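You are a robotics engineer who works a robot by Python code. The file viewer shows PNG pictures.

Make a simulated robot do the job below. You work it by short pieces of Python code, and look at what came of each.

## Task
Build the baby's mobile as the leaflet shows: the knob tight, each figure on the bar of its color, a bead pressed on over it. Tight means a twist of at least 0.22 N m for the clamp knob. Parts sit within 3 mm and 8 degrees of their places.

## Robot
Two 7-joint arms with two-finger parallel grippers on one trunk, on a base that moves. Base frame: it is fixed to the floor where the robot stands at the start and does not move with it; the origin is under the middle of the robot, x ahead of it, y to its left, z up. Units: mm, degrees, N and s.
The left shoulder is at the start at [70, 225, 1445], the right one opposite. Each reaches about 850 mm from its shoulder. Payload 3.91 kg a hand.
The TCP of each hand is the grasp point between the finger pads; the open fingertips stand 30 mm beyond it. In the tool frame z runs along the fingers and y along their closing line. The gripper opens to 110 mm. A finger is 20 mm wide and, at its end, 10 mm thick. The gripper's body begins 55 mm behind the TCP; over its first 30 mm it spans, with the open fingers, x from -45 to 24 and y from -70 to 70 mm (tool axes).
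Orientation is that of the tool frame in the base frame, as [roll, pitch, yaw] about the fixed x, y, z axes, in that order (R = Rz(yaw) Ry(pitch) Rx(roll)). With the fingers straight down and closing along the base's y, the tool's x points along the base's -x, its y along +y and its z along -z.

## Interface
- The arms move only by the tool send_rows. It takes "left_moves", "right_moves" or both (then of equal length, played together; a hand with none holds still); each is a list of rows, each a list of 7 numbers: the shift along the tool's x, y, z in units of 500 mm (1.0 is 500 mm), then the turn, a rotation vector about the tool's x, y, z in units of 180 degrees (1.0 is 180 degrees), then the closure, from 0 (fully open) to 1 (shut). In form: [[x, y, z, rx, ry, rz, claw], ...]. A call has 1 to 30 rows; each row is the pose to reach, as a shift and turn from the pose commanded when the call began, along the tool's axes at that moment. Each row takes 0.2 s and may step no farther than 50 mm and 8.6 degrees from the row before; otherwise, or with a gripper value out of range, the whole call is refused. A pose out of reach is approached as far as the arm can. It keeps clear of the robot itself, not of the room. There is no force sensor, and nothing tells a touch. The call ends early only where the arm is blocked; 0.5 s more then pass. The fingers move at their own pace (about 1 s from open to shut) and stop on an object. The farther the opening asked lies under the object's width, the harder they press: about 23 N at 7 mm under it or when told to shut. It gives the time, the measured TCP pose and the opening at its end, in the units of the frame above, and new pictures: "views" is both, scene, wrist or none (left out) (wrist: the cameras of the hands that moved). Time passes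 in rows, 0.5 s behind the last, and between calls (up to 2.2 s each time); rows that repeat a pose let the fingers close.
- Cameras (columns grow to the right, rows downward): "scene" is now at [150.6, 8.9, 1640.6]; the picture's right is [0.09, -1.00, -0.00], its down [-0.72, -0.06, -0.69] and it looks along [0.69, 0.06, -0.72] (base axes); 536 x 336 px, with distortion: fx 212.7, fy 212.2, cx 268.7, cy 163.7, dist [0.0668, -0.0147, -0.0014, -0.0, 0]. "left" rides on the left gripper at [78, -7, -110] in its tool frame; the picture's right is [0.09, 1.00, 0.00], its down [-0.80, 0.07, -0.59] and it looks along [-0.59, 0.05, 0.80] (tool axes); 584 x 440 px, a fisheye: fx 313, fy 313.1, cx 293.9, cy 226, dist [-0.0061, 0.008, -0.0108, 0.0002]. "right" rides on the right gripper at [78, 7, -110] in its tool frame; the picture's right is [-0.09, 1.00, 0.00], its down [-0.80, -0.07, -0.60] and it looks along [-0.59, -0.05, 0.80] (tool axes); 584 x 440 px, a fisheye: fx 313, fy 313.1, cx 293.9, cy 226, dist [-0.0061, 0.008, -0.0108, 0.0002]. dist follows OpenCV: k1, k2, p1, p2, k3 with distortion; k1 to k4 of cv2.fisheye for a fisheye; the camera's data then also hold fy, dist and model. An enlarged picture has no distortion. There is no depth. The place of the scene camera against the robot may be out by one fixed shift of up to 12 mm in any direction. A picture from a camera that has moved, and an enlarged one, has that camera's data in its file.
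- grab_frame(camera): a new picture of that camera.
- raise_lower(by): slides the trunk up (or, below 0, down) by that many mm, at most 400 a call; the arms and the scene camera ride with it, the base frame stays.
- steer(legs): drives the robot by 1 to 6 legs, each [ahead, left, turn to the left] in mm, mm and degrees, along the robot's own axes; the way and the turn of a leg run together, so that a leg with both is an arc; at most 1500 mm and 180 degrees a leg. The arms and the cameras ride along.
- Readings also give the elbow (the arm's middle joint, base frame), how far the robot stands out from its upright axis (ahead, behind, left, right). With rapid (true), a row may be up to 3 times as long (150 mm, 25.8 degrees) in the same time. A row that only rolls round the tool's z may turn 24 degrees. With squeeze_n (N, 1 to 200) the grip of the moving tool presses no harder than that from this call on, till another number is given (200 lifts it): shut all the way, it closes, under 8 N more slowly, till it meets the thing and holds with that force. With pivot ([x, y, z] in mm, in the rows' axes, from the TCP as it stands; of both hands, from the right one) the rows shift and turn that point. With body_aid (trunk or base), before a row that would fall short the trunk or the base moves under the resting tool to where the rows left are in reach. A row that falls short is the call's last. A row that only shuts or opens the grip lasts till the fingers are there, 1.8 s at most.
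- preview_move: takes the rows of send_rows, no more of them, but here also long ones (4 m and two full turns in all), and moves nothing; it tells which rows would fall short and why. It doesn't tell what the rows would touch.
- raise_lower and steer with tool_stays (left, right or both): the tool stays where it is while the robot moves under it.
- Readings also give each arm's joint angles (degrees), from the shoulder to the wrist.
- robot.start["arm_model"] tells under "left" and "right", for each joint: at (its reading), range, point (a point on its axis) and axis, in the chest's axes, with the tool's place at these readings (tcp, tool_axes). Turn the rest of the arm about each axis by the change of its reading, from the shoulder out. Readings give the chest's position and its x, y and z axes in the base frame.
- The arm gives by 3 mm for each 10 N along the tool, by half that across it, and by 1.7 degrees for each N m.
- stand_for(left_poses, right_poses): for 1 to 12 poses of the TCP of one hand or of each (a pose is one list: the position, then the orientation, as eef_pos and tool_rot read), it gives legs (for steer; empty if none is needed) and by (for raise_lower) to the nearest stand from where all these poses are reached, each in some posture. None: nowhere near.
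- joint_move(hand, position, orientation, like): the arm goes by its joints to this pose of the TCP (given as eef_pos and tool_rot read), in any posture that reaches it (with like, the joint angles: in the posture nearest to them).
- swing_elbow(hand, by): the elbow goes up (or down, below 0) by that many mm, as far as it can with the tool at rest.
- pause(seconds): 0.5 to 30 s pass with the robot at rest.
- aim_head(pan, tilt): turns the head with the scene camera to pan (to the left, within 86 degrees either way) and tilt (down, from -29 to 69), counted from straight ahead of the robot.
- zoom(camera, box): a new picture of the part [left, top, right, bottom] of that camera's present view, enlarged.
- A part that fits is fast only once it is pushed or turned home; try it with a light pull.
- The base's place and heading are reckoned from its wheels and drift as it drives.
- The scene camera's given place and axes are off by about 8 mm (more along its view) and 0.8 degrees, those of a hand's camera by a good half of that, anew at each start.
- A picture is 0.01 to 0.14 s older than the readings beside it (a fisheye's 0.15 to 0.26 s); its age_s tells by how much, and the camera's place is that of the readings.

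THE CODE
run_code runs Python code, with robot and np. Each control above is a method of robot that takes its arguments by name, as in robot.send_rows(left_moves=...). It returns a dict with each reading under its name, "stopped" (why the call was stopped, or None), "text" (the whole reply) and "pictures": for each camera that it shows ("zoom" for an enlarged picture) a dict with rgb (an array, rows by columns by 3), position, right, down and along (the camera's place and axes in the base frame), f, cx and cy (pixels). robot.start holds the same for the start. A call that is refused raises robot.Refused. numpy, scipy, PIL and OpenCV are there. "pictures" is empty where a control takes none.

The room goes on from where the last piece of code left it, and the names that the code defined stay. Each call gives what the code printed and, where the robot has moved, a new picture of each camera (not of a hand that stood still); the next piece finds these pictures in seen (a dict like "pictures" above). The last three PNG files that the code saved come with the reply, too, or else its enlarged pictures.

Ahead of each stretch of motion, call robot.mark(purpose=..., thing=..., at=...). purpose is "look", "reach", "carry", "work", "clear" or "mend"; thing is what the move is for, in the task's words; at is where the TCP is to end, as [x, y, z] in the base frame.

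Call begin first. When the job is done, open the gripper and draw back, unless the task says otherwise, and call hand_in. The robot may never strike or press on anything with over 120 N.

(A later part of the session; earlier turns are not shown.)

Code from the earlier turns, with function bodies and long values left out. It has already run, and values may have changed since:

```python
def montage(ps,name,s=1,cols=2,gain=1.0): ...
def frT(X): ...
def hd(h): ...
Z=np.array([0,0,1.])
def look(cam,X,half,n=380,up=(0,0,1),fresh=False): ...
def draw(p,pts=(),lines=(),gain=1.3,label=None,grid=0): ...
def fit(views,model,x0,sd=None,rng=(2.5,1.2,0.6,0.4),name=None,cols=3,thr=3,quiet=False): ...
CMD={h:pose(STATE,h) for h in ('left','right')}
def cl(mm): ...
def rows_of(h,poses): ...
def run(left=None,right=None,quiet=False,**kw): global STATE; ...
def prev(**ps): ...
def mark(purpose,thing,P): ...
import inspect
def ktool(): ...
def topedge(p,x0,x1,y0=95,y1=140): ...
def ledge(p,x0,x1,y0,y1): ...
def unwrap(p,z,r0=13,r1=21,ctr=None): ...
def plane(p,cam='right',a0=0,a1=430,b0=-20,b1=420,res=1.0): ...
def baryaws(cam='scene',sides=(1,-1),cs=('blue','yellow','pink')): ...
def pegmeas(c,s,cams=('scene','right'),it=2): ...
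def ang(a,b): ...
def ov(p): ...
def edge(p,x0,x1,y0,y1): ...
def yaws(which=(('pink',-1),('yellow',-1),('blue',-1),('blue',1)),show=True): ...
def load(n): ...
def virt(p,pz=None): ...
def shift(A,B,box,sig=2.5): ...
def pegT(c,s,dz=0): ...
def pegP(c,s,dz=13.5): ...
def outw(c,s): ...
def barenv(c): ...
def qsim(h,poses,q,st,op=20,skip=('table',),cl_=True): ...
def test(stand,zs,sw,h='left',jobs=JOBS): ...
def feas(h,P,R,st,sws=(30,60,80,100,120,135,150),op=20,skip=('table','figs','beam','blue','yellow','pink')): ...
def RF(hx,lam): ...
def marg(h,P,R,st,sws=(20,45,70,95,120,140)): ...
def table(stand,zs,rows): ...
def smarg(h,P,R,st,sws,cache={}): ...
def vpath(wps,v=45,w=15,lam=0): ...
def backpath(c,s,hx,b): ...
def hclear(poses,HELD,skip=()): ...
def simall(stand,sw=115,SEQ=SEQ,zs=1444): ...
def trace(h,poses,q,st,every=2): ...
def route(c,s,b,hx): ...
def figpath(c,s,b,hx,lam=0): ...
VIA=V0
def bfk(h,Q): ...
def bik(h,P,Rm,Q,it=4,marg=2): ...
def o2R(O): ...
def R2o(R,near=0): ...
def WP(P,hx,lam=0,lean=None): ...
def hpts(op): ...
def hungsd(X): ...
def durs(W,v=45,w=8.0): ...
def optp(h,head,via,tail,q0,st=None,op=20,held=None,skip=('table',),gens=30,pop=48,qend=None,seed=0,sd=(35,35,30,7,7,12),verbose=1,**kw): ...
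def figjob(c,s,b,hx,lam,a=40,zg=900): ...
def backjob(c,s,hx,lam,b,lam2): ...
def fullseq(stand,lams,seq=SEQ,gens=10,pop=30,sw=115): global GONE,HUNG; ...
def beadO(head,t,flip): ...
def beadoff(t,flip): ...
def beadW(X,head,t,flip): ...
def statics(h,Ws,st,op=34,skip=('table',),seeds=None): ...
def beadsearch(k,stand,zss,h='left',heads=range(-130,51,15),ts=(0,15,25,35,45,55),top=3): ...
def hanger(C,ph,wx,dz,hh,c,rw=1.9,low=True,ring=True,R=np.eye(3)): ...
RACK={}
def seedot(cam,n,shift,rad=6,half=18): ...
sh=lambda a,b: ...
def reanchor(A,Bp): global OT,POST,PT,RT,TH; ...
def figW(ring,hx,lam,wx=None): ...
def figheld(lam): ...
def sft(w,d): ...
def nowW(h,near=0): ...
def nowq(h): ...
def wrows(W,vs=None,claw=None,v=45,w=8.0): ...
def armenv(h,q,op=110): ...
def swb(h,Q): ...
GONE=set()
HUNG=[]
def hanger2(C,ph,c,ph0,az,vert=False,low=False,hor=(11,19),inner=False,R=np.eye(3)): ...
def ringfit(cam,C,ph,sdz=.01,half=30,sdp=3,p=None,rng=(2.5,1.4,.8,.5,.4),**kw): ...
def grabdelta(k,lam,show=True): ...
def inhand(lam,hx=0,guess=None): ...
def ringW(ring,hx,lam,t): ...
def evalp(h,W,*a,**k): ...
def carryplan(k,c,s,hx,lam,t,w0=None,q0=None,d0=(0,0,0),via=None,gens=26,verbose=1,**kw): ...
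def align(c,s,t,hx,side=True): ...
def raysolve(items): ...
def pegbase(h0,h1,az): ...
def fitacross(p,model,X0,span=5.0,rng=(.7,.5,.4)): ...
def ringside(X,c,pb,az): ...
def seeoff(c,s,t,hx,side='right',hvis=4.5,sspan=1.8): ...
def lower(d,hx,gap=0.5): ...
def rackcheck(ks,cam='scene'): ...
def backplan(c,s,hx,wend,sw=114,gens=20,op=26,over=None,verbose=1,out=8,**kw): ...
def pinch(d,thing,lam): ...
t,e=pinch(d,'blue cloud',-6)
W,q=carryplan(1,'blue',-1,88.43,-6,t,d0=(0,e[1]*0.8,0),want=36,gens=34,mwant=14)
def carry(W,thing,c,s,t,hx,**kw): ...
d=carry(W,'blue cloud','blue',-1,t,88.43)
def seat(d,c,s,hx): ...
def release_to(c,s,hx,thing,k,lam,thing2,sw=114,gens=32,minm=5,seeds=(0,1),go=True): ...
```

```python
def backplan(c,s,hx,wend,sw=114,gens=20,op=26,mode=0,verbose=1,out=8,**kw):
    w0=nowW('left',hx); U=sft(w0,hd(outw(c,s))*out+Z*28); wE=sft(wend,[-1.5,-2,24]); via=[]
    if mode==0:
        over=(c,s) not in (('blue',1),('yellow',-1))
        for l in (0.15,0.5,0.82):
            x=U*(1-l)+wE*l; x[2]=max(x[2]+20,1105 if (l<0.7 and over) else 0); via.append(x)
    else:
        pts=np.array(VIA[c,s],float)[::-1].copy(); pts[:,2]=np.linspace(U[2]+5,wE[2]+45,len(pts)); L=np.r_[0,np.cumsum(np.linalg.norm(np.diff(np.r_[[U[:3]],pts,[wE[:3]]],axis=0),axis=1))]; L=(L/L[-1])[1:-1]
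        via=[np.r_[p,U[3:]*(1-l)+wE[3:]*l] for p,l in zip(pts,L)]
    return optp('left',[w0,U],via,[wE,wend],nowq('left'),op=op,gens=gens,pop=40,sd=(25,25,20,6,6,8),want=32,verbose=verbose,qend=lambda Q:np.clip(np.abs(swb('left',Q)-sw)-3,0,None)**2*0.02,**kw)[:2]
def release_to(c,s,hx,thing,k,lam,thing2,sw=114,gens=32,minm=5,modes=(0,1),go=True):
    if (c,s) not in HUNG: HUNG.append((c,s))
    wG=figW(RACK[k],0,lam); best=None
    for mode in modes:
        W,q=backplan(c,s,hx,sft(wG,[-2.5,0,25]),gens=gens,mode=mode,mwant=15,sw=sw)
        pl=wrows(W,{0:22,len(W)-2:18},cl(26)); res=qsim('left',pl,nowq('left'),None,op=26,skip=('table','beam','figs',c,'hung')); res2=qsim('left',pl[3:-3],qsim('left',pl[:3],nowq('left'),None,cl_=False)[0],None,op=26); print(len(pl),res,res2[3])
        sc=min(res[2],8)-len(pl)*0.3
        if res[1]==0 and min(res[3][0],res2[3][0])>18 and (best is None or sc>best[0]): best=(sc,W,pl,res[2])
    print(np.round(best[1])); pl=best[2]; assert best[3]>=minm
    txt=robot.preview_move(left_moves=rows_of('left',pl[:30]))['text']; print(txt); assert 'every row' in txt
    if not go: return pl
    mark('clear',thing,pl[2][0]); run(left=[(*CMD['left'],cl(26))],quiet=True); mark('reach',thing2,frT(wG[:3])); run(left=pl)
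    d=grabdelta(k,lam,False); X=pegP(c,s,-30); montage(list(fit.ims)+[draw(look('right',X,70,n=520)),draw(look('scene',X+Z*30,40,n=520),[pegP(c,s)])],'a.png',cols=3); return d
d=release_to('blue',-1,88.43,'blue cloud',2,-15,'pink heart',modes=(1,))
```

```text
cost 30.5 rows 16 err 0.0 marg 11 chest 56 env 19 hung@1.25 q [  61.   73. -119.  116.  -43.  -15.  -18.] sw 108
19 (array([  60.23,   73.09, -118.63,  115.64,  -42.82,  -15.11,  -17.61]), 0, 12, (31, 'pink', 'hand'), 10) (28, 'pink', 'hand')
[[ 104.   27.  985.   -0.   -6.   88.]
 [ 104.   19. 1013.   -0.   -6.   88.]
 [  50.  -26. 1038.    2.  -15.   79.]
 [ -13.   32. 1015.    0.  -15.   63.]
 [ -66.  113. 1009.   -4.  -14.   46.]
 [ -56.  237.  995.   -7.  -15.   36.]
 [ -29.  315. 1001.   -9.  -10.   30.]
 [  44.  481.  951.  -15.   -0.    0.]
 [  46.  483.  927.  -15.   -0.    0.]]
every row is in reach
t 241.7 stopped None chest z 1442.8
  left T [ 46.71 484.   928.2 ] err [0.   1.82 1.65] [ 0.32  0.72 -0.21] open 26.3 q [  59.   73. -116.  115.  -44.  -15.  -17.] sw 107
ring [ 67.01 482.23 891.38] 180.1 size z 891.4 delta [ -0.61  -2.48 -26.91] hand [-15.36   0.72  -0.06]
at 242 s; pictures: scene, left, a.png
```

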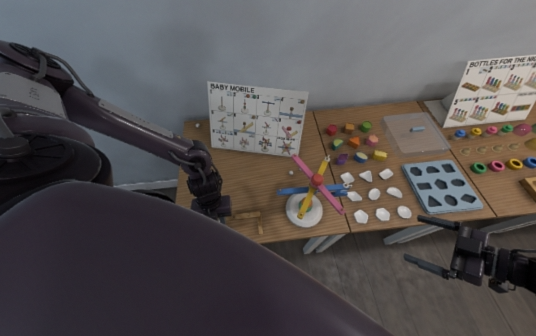

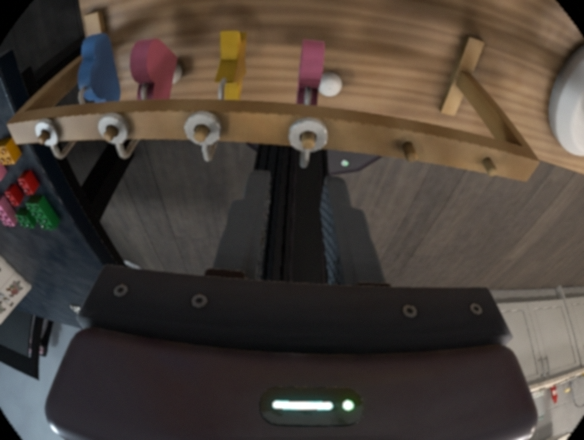

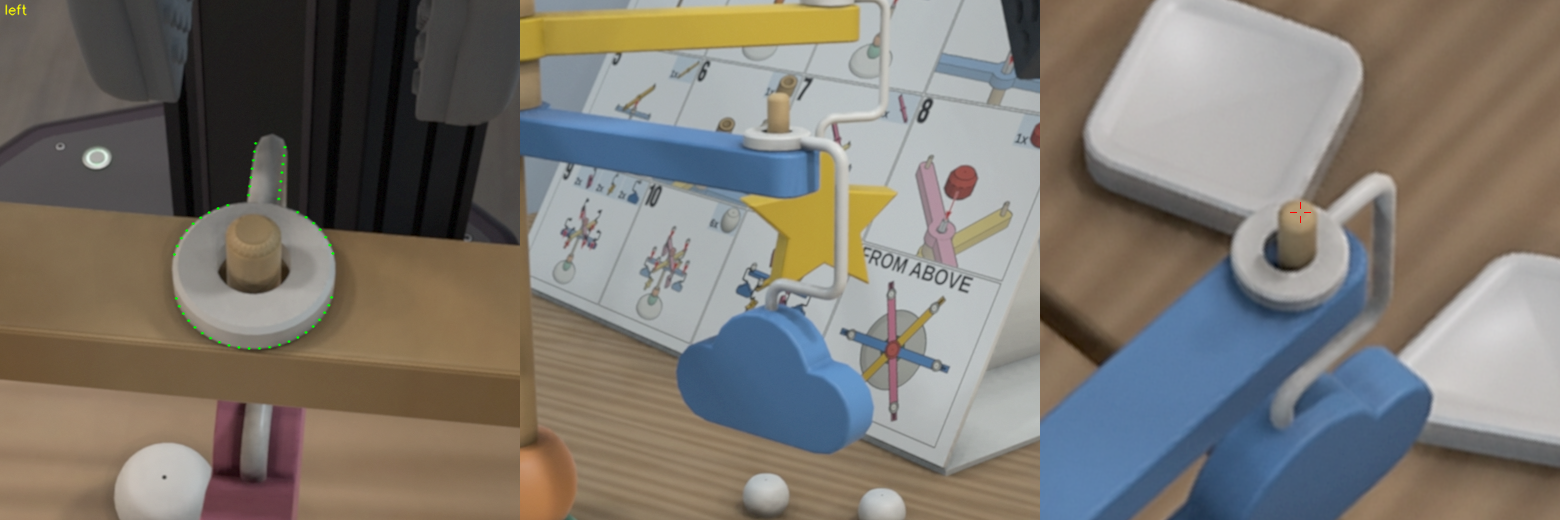

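```python
d[1]*=0.75
t,e=pinch(d,'pink heart',-15)
def plancarry(k,c,s,hx,lam,t,e,seeds=(0,),**kw):
    best=None
    for seed in seeds:
        W,q=carryplan(k,c,s,hx,lam,t,d0=(0,e[1]*0.8,0),want=36,gens=36,mwant=14,seed=seed,**kw)
        pl=wrows(W,{0:8,1:24,len(W)-2:15},1.0); res=qsim('left',pl,nowq('left'),None,op=4,skip=('table','beam','figs',c,'up1','up2')); hc=hclear(pl[5:-4],figheld(lam)); print(len(pl),res,hc)
        sc=min(res[2],10)-0.3*len(pl)-res[1]
        if best is None or sc>best[0]: best=(sc,W,pl)
    print(np.round(best[1])); prev(left=best[2][:30]); return best[1]
VIA['pink',-1]=[[-40,350,1000],[-75,230,1040],[-70,150,1052]]
W=plancarry(2,'pink',-1,26.58,-15,t,e)
```

```text
t 243.8 stopped None chest z 1442.8
  left T [ 46.79 483.09 902.1 ] err [0.02 2.99 2.46] [ 0.03  0.63 -0.24] open 3.3 q [  56.   69. -117.  110.  -40.  -14.  -19.] sw 109
ring in tool [21.79 -0.16  4.94] nominal [22.08  0.    4.8 ] peg-ring [0.95 0.18 0.  ]
  cost 22.0 rows 11 err 0.0 marg 12 chest 81 env 17 pink@7.0 q [ 72.  15. -92.  89. -71.  -8.  48.] sw 111
17 (array([ 71.74,  14.77, -92.01,  89.42, -71.32,  -7.75,  48.07]), 0, 13, (38, 'yellow', 'hand'), 8) (32, 'beam', 0)
[[  45.  481.  900.  -15.   -0.    0.]
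 [  45.  481.  916.  -15.   -0.    0.]
 [  -1.  481.  917.  -15.   -0.    0.]
 [ -58.  335.  965.  -21.   -3.   15.]
 [ -59.  301.  978.  -16.   -2.   11.]
 [ -63.  235. 1005.  -17.   -3.   20.]
 [ -61.  171. 1029.  -17.   -6.   26.]
 [ -53.  103. 1057.  -13.   -7.   27.]
 [ -13.  101. 1057.  -13.   -7.   27.]]
every row is in reach
at 244 s; pictures: scene, left, a.png
```

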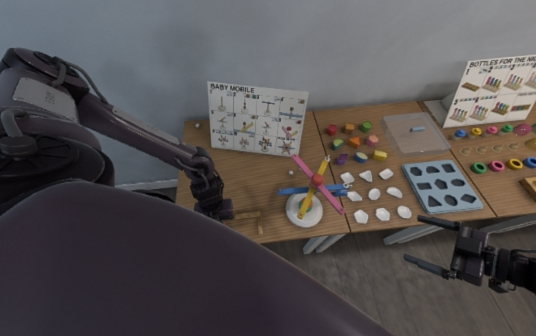

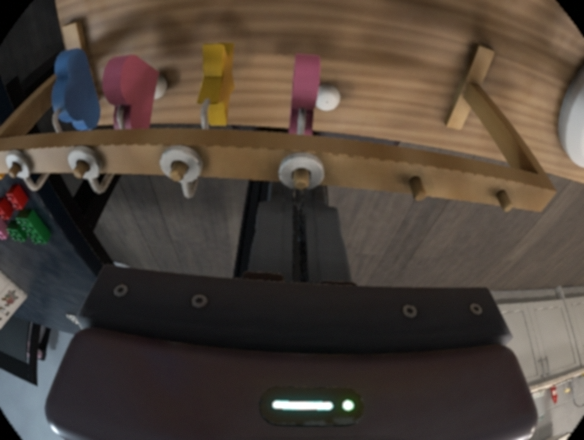

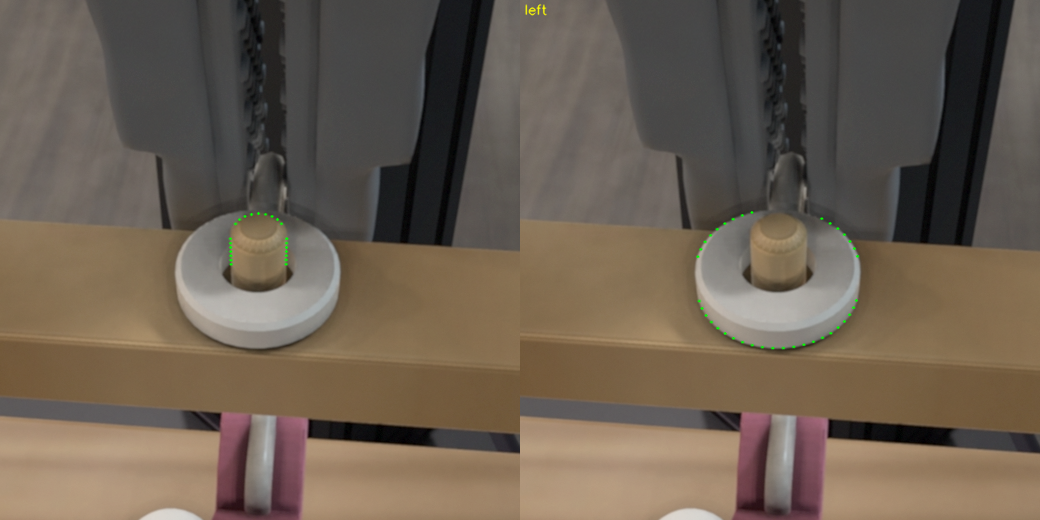

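```python
d=carry(W,'pink heart','pink',-1,t,26.58,hvis=4)
```

```text
t 247.7 stopped None chest z 1443.2
  left T [ -11.92   99.73 1059.6 ] err [ 1.64 -0.33  2.49] [-0.13  0.4  -0.49] open 3.3 q [ 72.  15. -92.  90. -71.  -7.  48.] sw 111
  left ring-peg [-1.32 -2.62 22.95] peg seen off [-0.88  0.5   0.35]
  right ring-peg [-1.06 -2.84 23.85] peg seen off [ 0.19 -0.05  1.55]
ring top - peg base [-0.67 -2.26 23.85] res [0.04, 0.04]
at 248 s; pictures: scene, left, a.png
```

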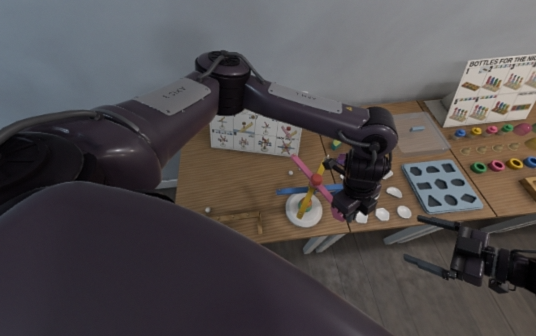

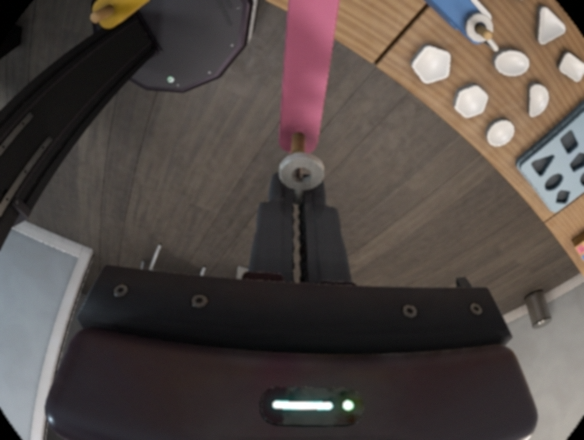

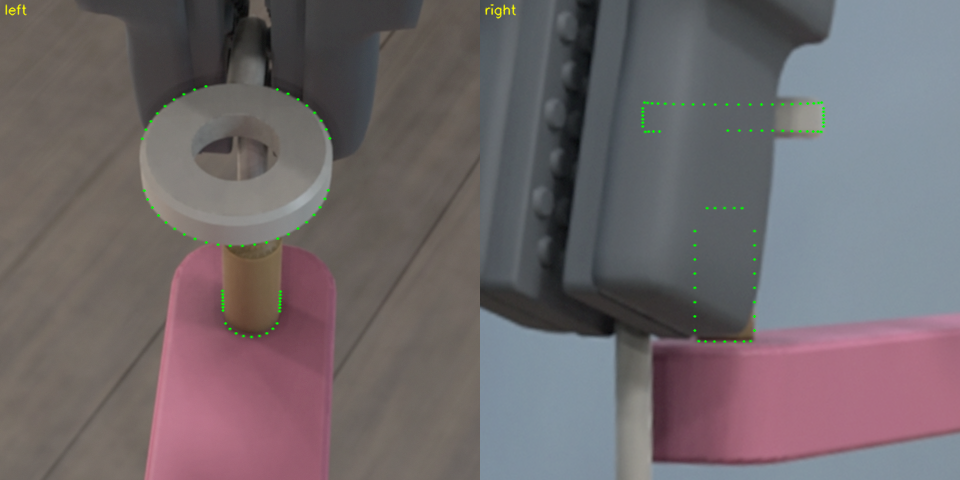

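```python
def lower(d,hx,gap=0.7):
    w0=nowW('left',hx); dz=d[2]-3-gap; dxy=np.r_[-d[:2],0]
    return wrows([w0,sft(w0,dxy-Z*min(4,max(d[2]-19,0.3))),sft(w0,dxy-Z*(dz-2)),sft(w0,dxy-Z*dz)],{0:3.5,1:7,2:2.5},1.0)
seat(d,'pink',-1,26.58)
```

```text
t 249.4 stopped None chest z 1442.9
  left T [ -12.97  103.42 1038.8 ] err [-0.59 -0.17  1.84] [ 0.36  0.46 -0.67] open 3.3 q [ 71.  15. -94.  88. -70.  -8.  46.] sw 111
at 249 s; pictures: scene, left, b.png
```

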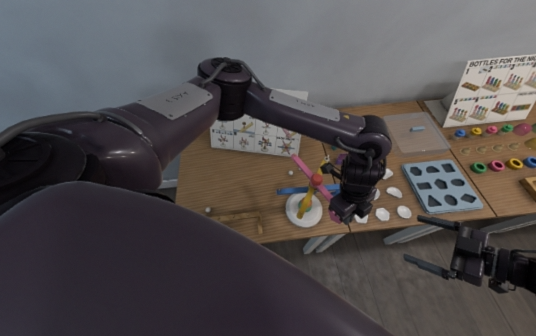

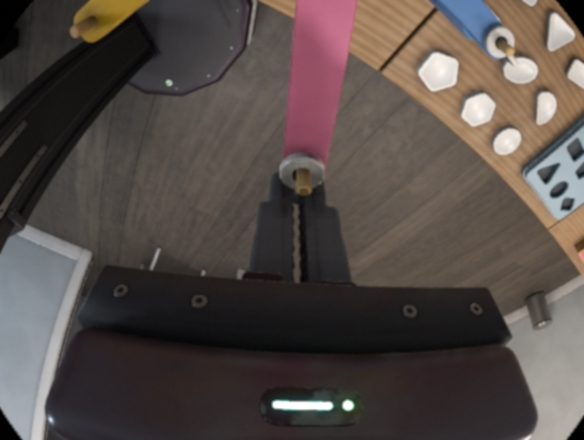

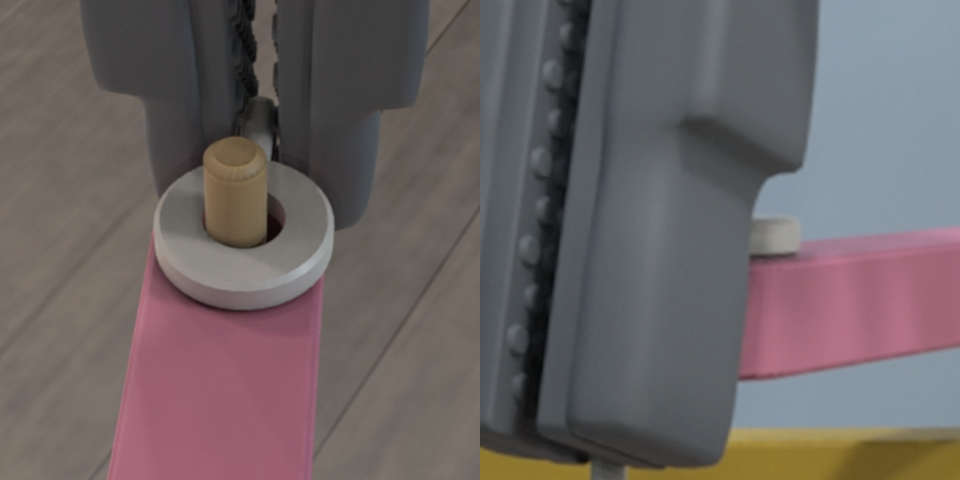

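```python
def lower(d,hx,gap=0.7,g=0.8):
    w0=nowW('left',hx); dz=d[2]-3-gap; dxy=np.r_[-d[:2],0]*g
    return wrows([w0,sft(w0,dxy-Z*min(4,max(d[2]-19,0.3))),sft(w0,dxy-Z*(dz-2)),sft(w0,dxy-Z*dz)],{0:3.5,1:7,2:2.5},1.0)
d=release_to('pink',-1,26.58,'pink heart',3,-15,'yellow star',modes=(1,),sw=116)
```

```text
cost 24.3 rows 12 err 0.0 marg 12 chest 24 env 19 hung@1.25 q [  61.   80. -124.  116.  -38.  -14.  -26.] sw 108
15 (array([  60.39,   80.47, -123.03,  115.94,  -38.63,  -13.92,  -25.76]), 0, 11, (28, 'chest', 'j6'), 14) (40, 'chest', 'j6')
[[ -12.  103. 1037.  -13.   -7.   27.]
 [ -20.  100. 1065.  -13.   -7.   27.]
 [ -44.  163. 1120.  -14.  -16.   16.]
 [ -33.  252. 1058.  -13.   -6.    7.]
 [  -4.  362. 1004.    7.   -8.   -3.]
 [  44.  530.  951.  -15.   -0.    0.]
 [  46.  532.  927.  -15.   -0.    0.]]
every row is in reach
t 255.0 stopped None chest z 1442.1
  left T [ 48.68 533.53 930.7 ] err [1.82 2.62 4.15] [ 0.14  0.47 -0.23] open 26.2 q [  57.   82. -119.  117.  -41.  -14.  -26.] sw 107
ring [ 66.18 532.17 891.66] 180.1 size z 892.2 delta [ -2.43  -1.48 -28.75] hand [-15.22   0.43  -0.19]
at 255 s; pictures: scene, left, a.png
```

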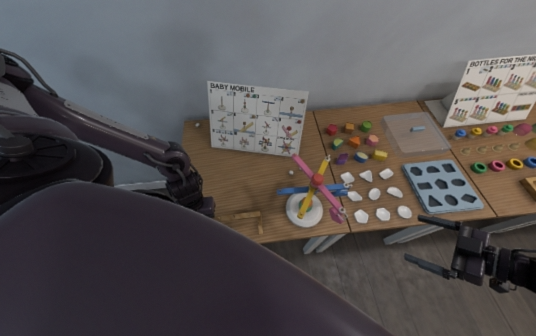

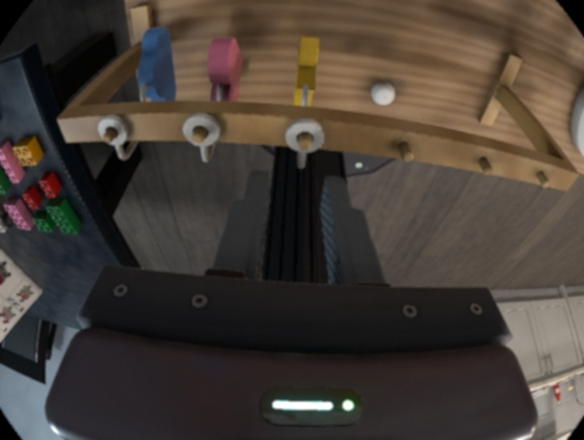

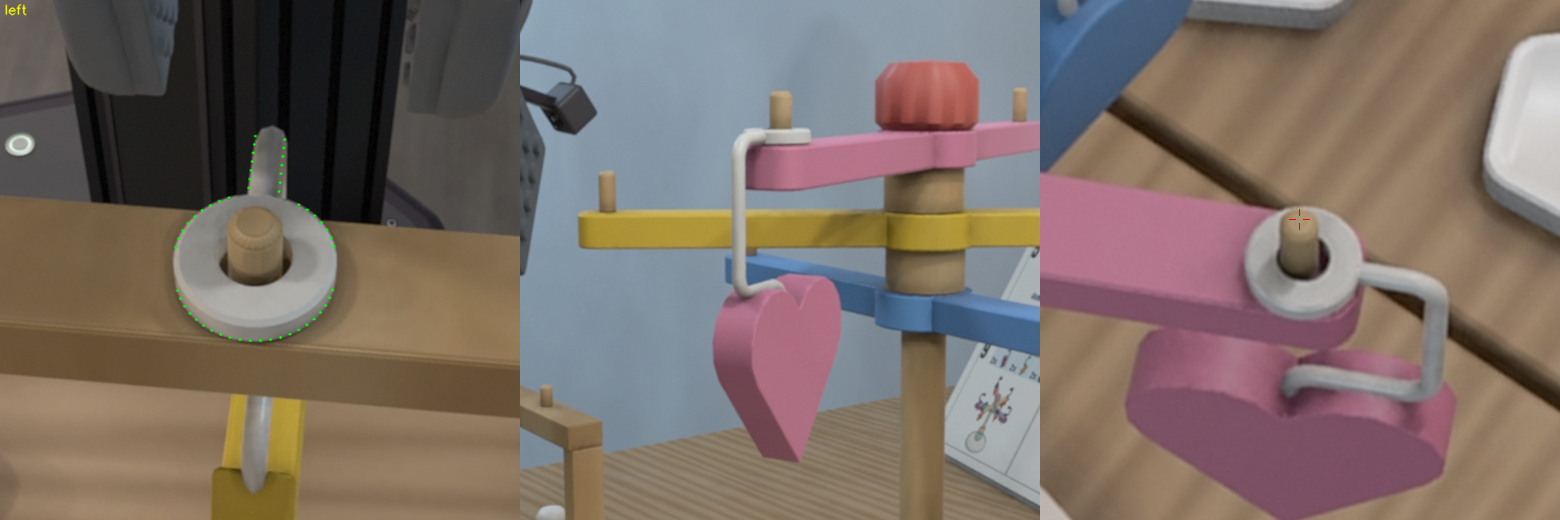

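```python
d[:2]*=0.8
t,e=pinch(d,'yellow star',-15)
VIA['yellow',-1]=[[-25,420,980],[-20,320,1020]]
W=plancarry(3,'yellow',-1,-35.0,-15,t,e)
```

```text
t 256.9 stopped None chest z 1438.3
  left T [ 48.65 531.59 902.1 ] err [3.82 3.11 4.3 ] [ 0.3   0.58 -0.29] open 3.4 q [  61.   76. -127.  112.  -35.  -13.  -25.] sw 111
ring in tool [21.03 -0.29  4.79] nominal [22.08  0.    4.8 ] peg-ring [0.82 0.77 0.  ]
  cost 17.2 rows 9 err 0.0 marg 12 chest 80 env 15 yellow@6.0 q [  80.   24. -109.  105.  -72.    1.   -5.] sw 122
15 (array([  79.88,   23.72, -108.35,  104.51,  -71.68,    0.45,   -4.87]), 0, 12, (42, 'knob', 'cam'), 10) (40, 'yellow', 5)
[[  44.  531.  898.  -15.   -0.    0.]
 [  44.  532.  914.  -15.   -0.    0.]
 [  -2.  532.  915.  -15.   -0.    0.]
 [ -40.  464.  927.  -23.   -1.   -4.]
 [ -36.  418.  951.  -17.    2.  -11.]
 [ -28.  328.  998.  -16.    0.  -28.]
 [ -26.  269. 1029.  -12.    9.  -35.]
 [  -3.  236. 1029.  -12.    9.  -35.]]
every row is in reach
at 257 s; pictures: scene, left, a.png
```

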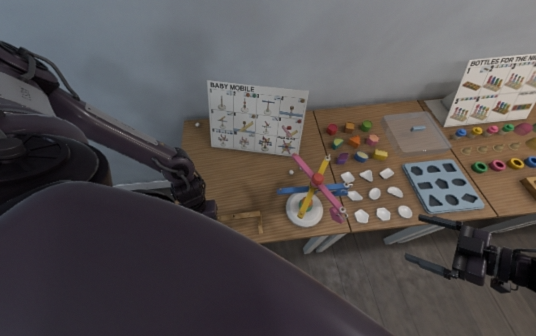

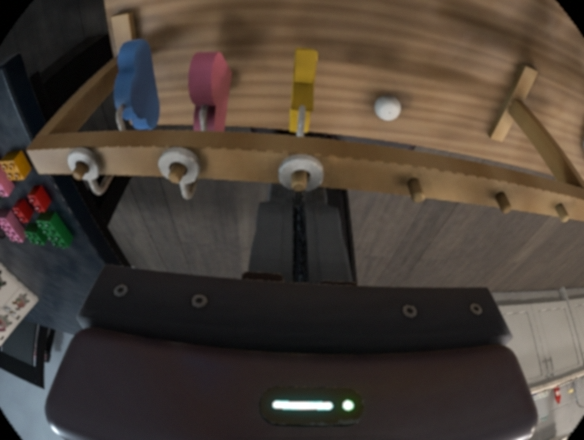

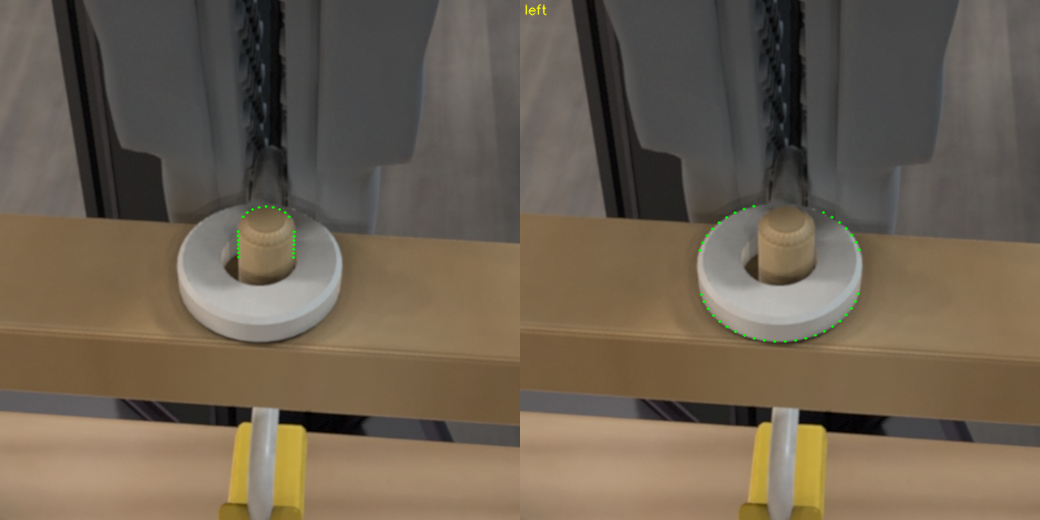

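```python
W[1:3,2]+=1.5; W[-2:,2]-=0.7
d=carry(W,'yellow star','yellow',-1,t,-35.0)
```

```text
t 261.1 stopped None chest z 1442.9
  left T [  -3.56  236.88 1028.2 ] err [-1.15  0.24 -0.07] [ 0.29  0.5  -0.21] open 3.3 q [  81.   24. -110.  105.  -70.    1.   -4.] sw 123
  left ring-peg [-3.05  1.97 19.75] peg seen off [0.28 1.04 0.19]
  right ring-peg [-1.93  1.45 21.12] peg seen off [ 0.68 -0.2   1.53]
ring top - peg base [-2.01  1.38 21.15] res [0.04, 0.04]
at 261 s; pictures: scene, left, a.png
```

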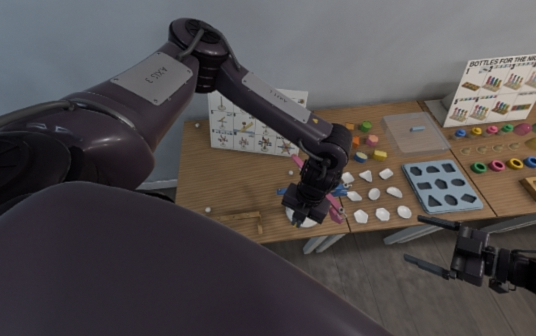

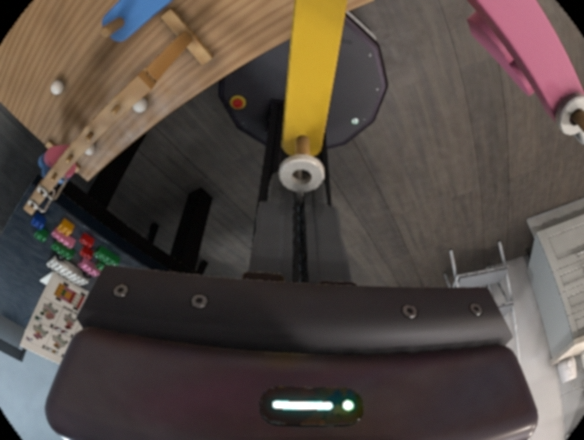

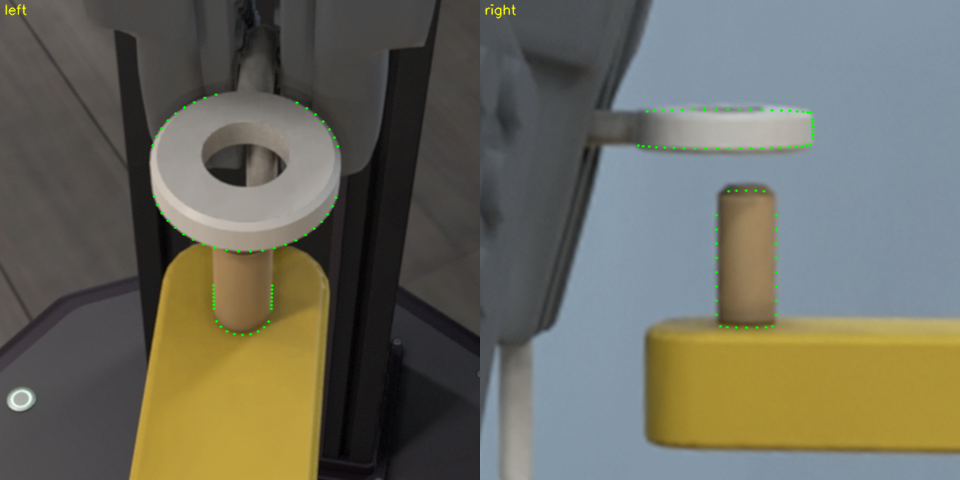

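```python
seat(d,'yellow',-1,-35.0)
```

```text
t 262.3 stopped None chest z 1442.9
  left T [  -0.55  235.6  1013.2 ] err [0.1  0.91 2.38] [ 0.29  0.5  -0.21] open 3.3 q [  79.   23. -111.  102.  -69.   -0.   -6.] sw 123
at 262 s; pictures: scene, left, b.png
```

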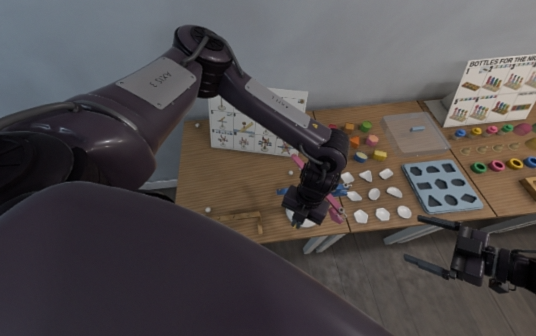

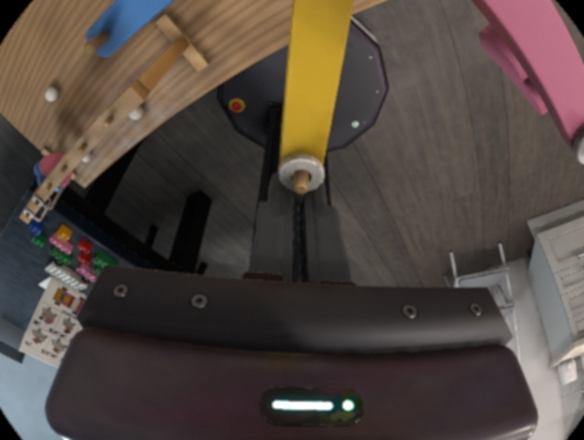

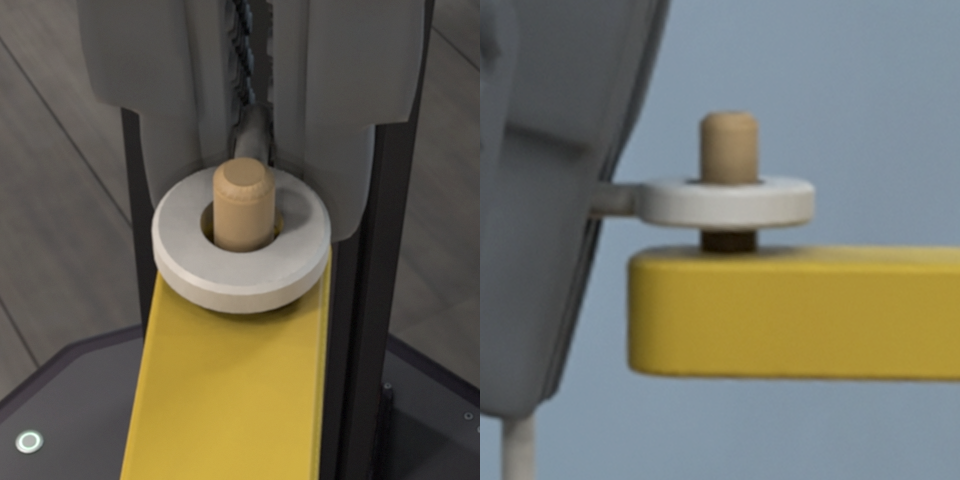

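```python
if ('yellow',-1) not in HUNG: HUNG.append(('yellow',-1))
VIA['pink',1]=[[10,520,1015],[160,400,1045],[235,295,1055]]
G0=set(GONE)
for lam in (-12,0):
    wG=figW(RACK[4],0,lam); print('lam',lam); GONE=set(G0)
    W,q=backplan('yellow',-1,-35.0,wG,gens=16,mode=1,mwant=15,sw=116)
    t0=o2R(WP([0,0,0],0,lam)[3:]).T@(-figW([0,0,0],0,lam)[:3])
    W,q=carryplan(4,'pink',1,-153.42,lam,t0,w0=wG,q0=q,want=36,gens=22,mwant=14)
GONE=set(G0)
```

```text
lam -12
  cost 19.0 rows 9 err 0.0 marg 13 chest 101 env 6 beam@4.0 q [  62.   83. -134.  112.  -27.  -14.  -34.] sw 113
  cost 35.7 rows 22 err 0.0 marg 11 chest 88 env 16 pink@7.0 q [  93.   28. -120.   89.  -69.   -6. -143.] sw 129
lam 0
  cost 20.2 rows 10 err 0.0 marg 12 chest 92 env 5 beam@4.0 q [  57.   84. -135.  117.  -13.  -30.  -39.] sw 112
  cost 37.1 rows 22 err 0.0 marg 9 chest 99 env 16 pink@7.0 q [  91.   35. -116.   87.  -65.    2. -151.] sw 121
at 262 s; pictures: none, as the robot has not moved
```

```python
_rel=inspect.getsource(release_to).replace("modes=(0,1),go=True)","modes=(0,1),go=True,down=0)").replace("run(left=[(*CMD['left'],cl(26))],quiet=True)","P_,R_=CMD['left']; run(left=([(P_-Z*down,R_,1.0)] if down else [])+[(P_-Z*down,R_,cl(26))],quiet=True)")
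exec(_rel)
d=release_to('yellow',-1,-35.0,'yellow star',4,-12,'pink heart',modes=(1,),sw=116,down=2.4)
```

```text
cost 17.4 rows 9 err 0.0 marg 13 chest 104 env 21 hung@1.25 q [  66.   89. -134.  117.  -32.  -16.  -35.] sw 109
12 (array([  65.76,   88.73, -133.61,  117.1 ,  -32.2 ,  -15.73,  -35.08]), 0, 13, (44, 'knob', 'cam'), 10) (56, 'beam', 'hand')
[[  -1.  235. 1011.  -12.    9.  -35.]
 [  -8.  240. 1039.  -12.    9.  -35.]
 [  11.  420. 1004.  -17.    2.  -23.]
 [  14.  441.  997.  -16.    1.  -23.]
 [  43.  581.  951.  -12.   -0.    0.]
 [  45.  583.  927.  -12.   -0.    0.]]
every row is in reach
t 266.7 stopped None chest z 1443.7
  left T [ 48.1  583.77 930.7 ] err [2.03 2.97 3.92] [ 0.13  0.33 -0.79] open 26.4 q [  62.   89. -129.  117.  -34.  -16.  -36.] sw 108
ring [ 66.82 582.89 891.05] 180.0 size z 891.3 delta [ -2.52  -1.56 -28.31] hand [-12.2    0.47  -0.69]
at 267 s; pictures: scene, left, a.png
```

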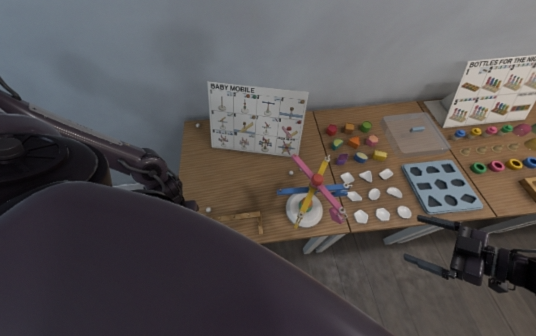

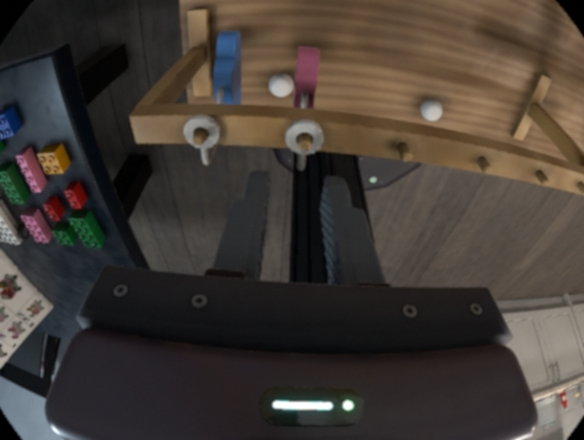

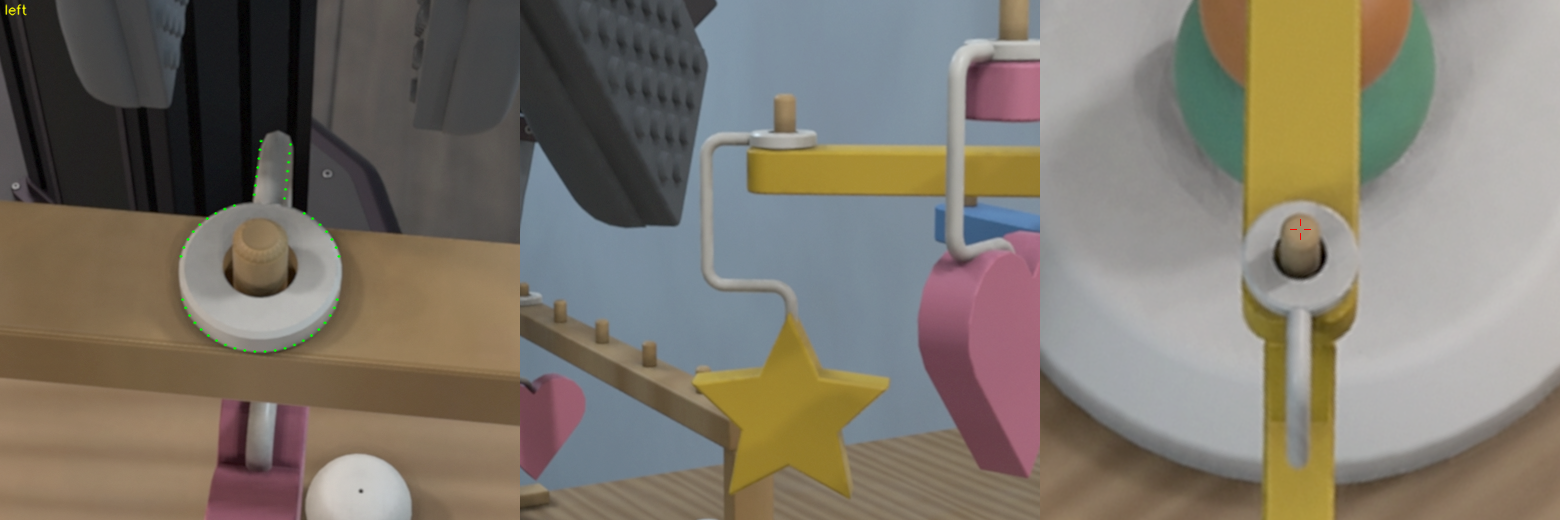

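```python
d[1]*=0.7
t,e=pinch(d,'pink heart',-12)
W=plancarry(4,'pink',1,-153.42,-12,t,e)
```

```text
t 268.5 stopped None chest z 1442.7
  left T [ 46.26 581.52 902.4 ] err [3.25 2.42 3.92] [ 0.07  0.41 -0.29] open 3.6 q [  54.   84. -126.  113.  -29.  -15.  -34.] sw 112
ring in tool [23.21 -0.31  6.08] nominal [22.79  0.    5.98] peg-ring [0.86 0.84 0.  ]
  cost 35.0 rows 22 err 0.0 marg 11 chest 82 env 16 pink@7.0 q [  90.   30. -114.   88.  -73.   -9. -144.] sw 125
28 (array([  89.95,   29.81, -114.27,   87.91,  -72.66,   -8.96, -144.47]), 0, 9, (78, 'knob', 'cam'), 8) (27, 'pink', 18)
[[  42.  581.  898.  -12.    0.    0.]
 [  42.  582.  915.  -12.    0.    0.]
 [  -4.  582.  916.  -12.    0.    0.]
 [ -54.  514.  949.  -14.    2.  -17.]
 [  11.  434. 1044.  -14.    4.  -54.]
 [ 139.  384. 1044.   -7.    3.  -79.]
 [ 212.  309. 1037.    8.    4. -134.]
 [ 250.  252. 1057.   11.    5. -153.]
 [ 226.  221. 1057.   11.    5. -153.]]
every row is in reach
at 269 s; pictures: scene, left, a.png
```

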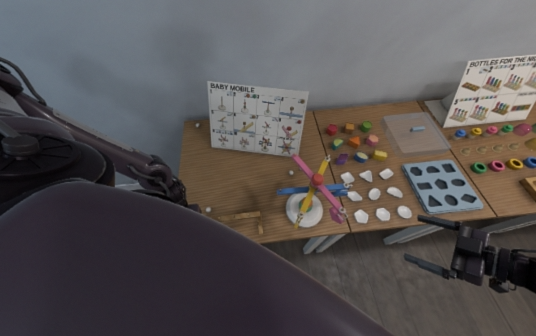

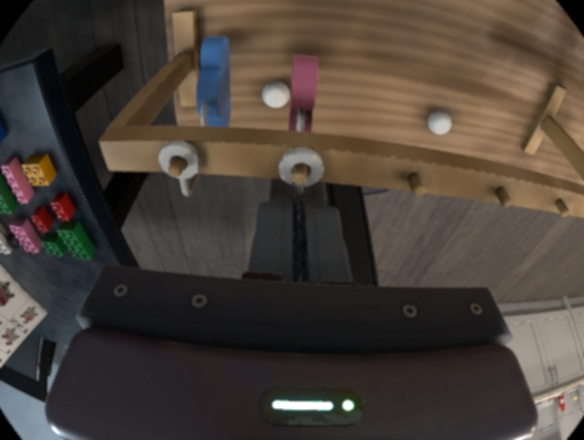

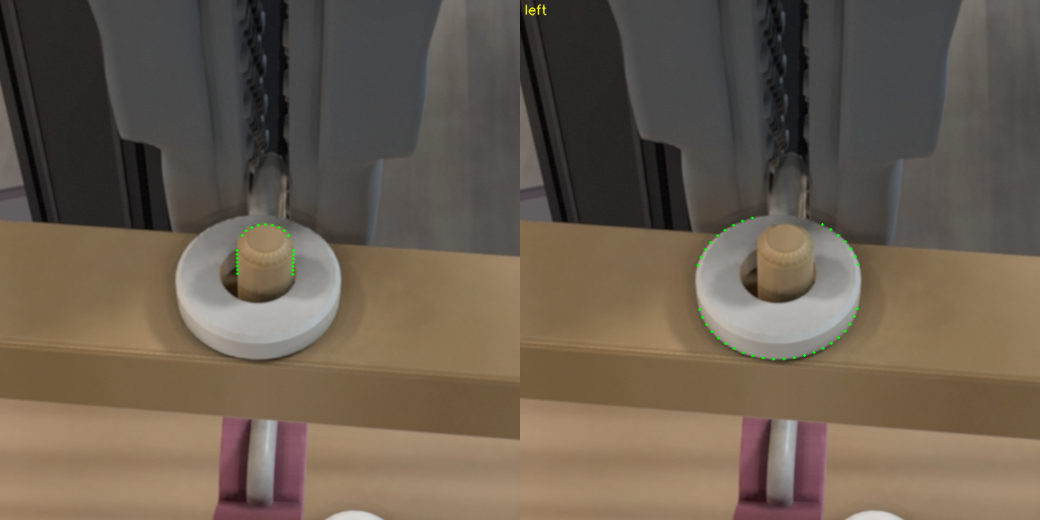

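```python
W[1:3,2]+=1.2; W[-2:,2]+=0.5
d=carry(W,'pink heart','pink',1,t,-153.42)
```

```text
t 275.0 stopped None chest z 1445.3
  left T [ 224.4   219.02 1057.8 ] err [ 0.05 -2.3  -0.17] [ 0.14  0.26 -0.35] open 3.1 q [  91.   30. -115.   89.  -72.   -9. -144.] sw 125
  left ring-peg [ 0.43 -0.2  21.28] peg seen off [0.7  0.57 0.57]
  right ring-peg [ 0.43 -0.22 22.54] peg seen off [ 0.11 -0.09  0.56]
ring top - peg base [-0.25 -0.75 22.54] res [0.09, 0.09]
at 275 s; pictures: scene, left, a.png
```

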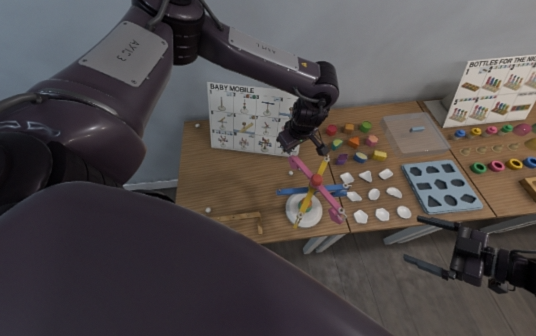

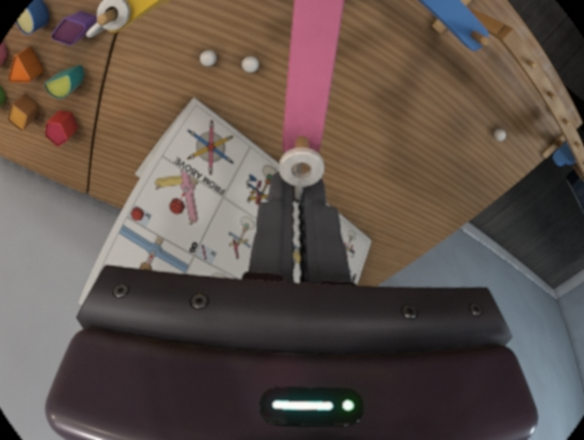

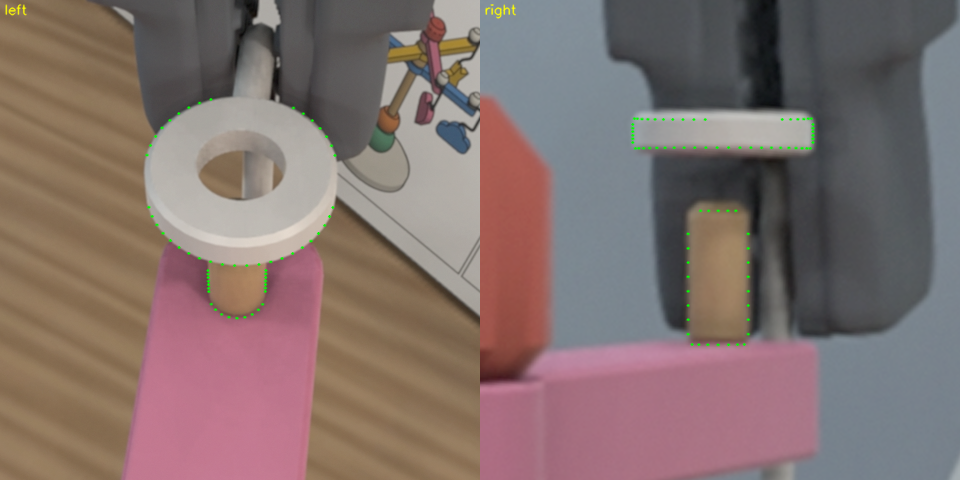

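```python
seat(d,'pink',1,-153.42)
```

```text
t 276.4 stopped None chest z 1445.3
  left T [ 226.29  221.85 1040.8 ] err [0.13 0.49 1.67] [ 0.05  0.31 -0.15] open 3.1 q [  89.   29. -116.   87.  -70.  -10. -145.] sw 125
at 276 s; pictures: scene, left, b.png
```

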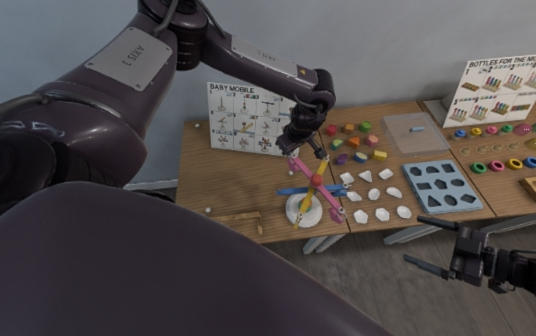

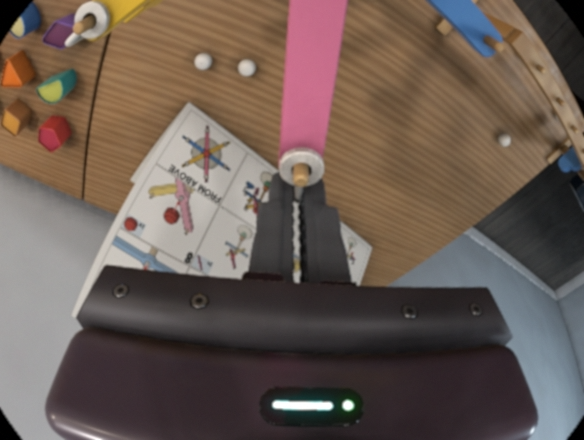

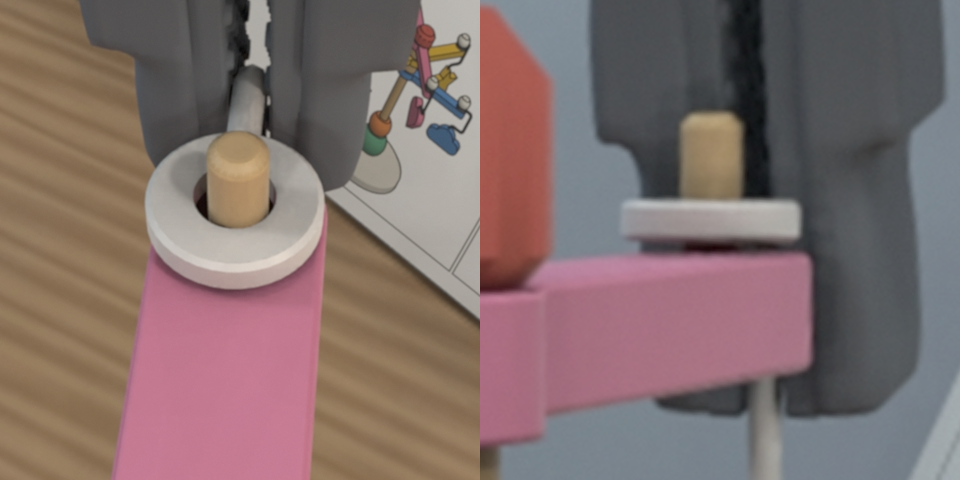

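```python
if ('pink',1) not in HUNG: HUNG.append(('pink',1))
VIA['blue',1]=[[0,560,1005],[70,430,1020]]
G0=set(GONE)
for lam in (-5,8,20):
    wG=figW(RACK[5],0,lam); print('lam',lam); GONE=set(G0)
    W,q=backplan('pink',1,-153.42,wG,gens=16,mode=1,mwant=15,sw=112)
    t0=o2R(WP([0,0,0],0,lam)[3:]).T@(-figW([0,0,0],0,lam)[:3])
    W,q=carryplan(5,'blue',1,-91.57,lam,t0,w0=wG,q0=q,want=36,gens=20,mwant=14)
GONE=set(G0)
```

```text
lam -5
  cost 35.0 rows 21 err 0.0 marg 11 chest 97 env 5 beam@5.0 q [  55.   90. -134.  113.  -15.  -19.  -44.] sw 115
  cost 27.9 rows 15 err 0.0 marg 9 chest 127 env 16 blue@6.0 q [  75.   41. -107.  106.  -71.  -17.  -77.] sw 113
lam 8
  cost 36.1 rows 21 err 0.0 marg 11 chest 90 env 5 beam@5.0 q [  42.   88. -134.  116.    8.  -33.  -52.] sw 117
  cost 27.9 rows 15 err 0.0 marg 9 chest 144 env 16 blue@6.0 q [ 60.  55. -93. 114. -61. -26. -91.] sw 99
lam 20
  cost 37.4 rows 22 err 0.0 marg 11 chest 88 env 5 beam@5.0 q [  31.   79. -135.  115.   38.  -44.  -65.] sw 122
  cost 29.4 rows 16 err 0.0 marg 8 chest 151 env 16 blue@6.0 q [  53.   66.  -93.  119.  -41.  -25. -106.] sw 95
at 276 s; pictures: none, as the robot has not moved
```

```python
d=release_to('pink',1,-153.42,'pink heart',5,0,'blue cloud',modes=(1,),sw=114,down=0.8)
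```

```text
cost 32.0 rows 20 err 0.0 marg 11 chest 166 env 21 hung@1.25 q [  54.   96. -135.  120.  -11.  -25.  -50.] sw 111
23 (array([  54.61,   96.55, -134.94,  119.81,  -10.84,  -25.47,  -49.82]), 0, 12, (20, 'up2', 'hand'), 11) (30, 'beam', 'hand')
[[ 226.  222. 1039.   11.    5. -153.]
 [ 233.  225. 1067.   11.    5. -153.]
 [ 257.  360. 1014.    8.    2. -116.]
 [ 196.  406.  987.    6.    3.  -87.]
 [ 102.  513.  973.    2.    3.  -24.]
 [  40.  631.  951.    0.    0.    0.]
 [  42.  633.  927.    0.    0.    0.]]
every row is in reach
t 283.4 stopped None chest z 1447.2
  left T [ 44.09 632.65 930.5 ] err [1.67 1.35 3.3 ] [ 0.38  0.51 -0.53] open 26.3 q [  46.   96. -127.  120.  -11.  -26.  -49.] sw 112
ring [ 67.96 633.75 890.37] 179.8 size z 890.0 delta [ -0.62   0.26 -28.18] hand [-0.18  0.63 -0.57]
at 283 s; pictures: scene, left, a.png
```

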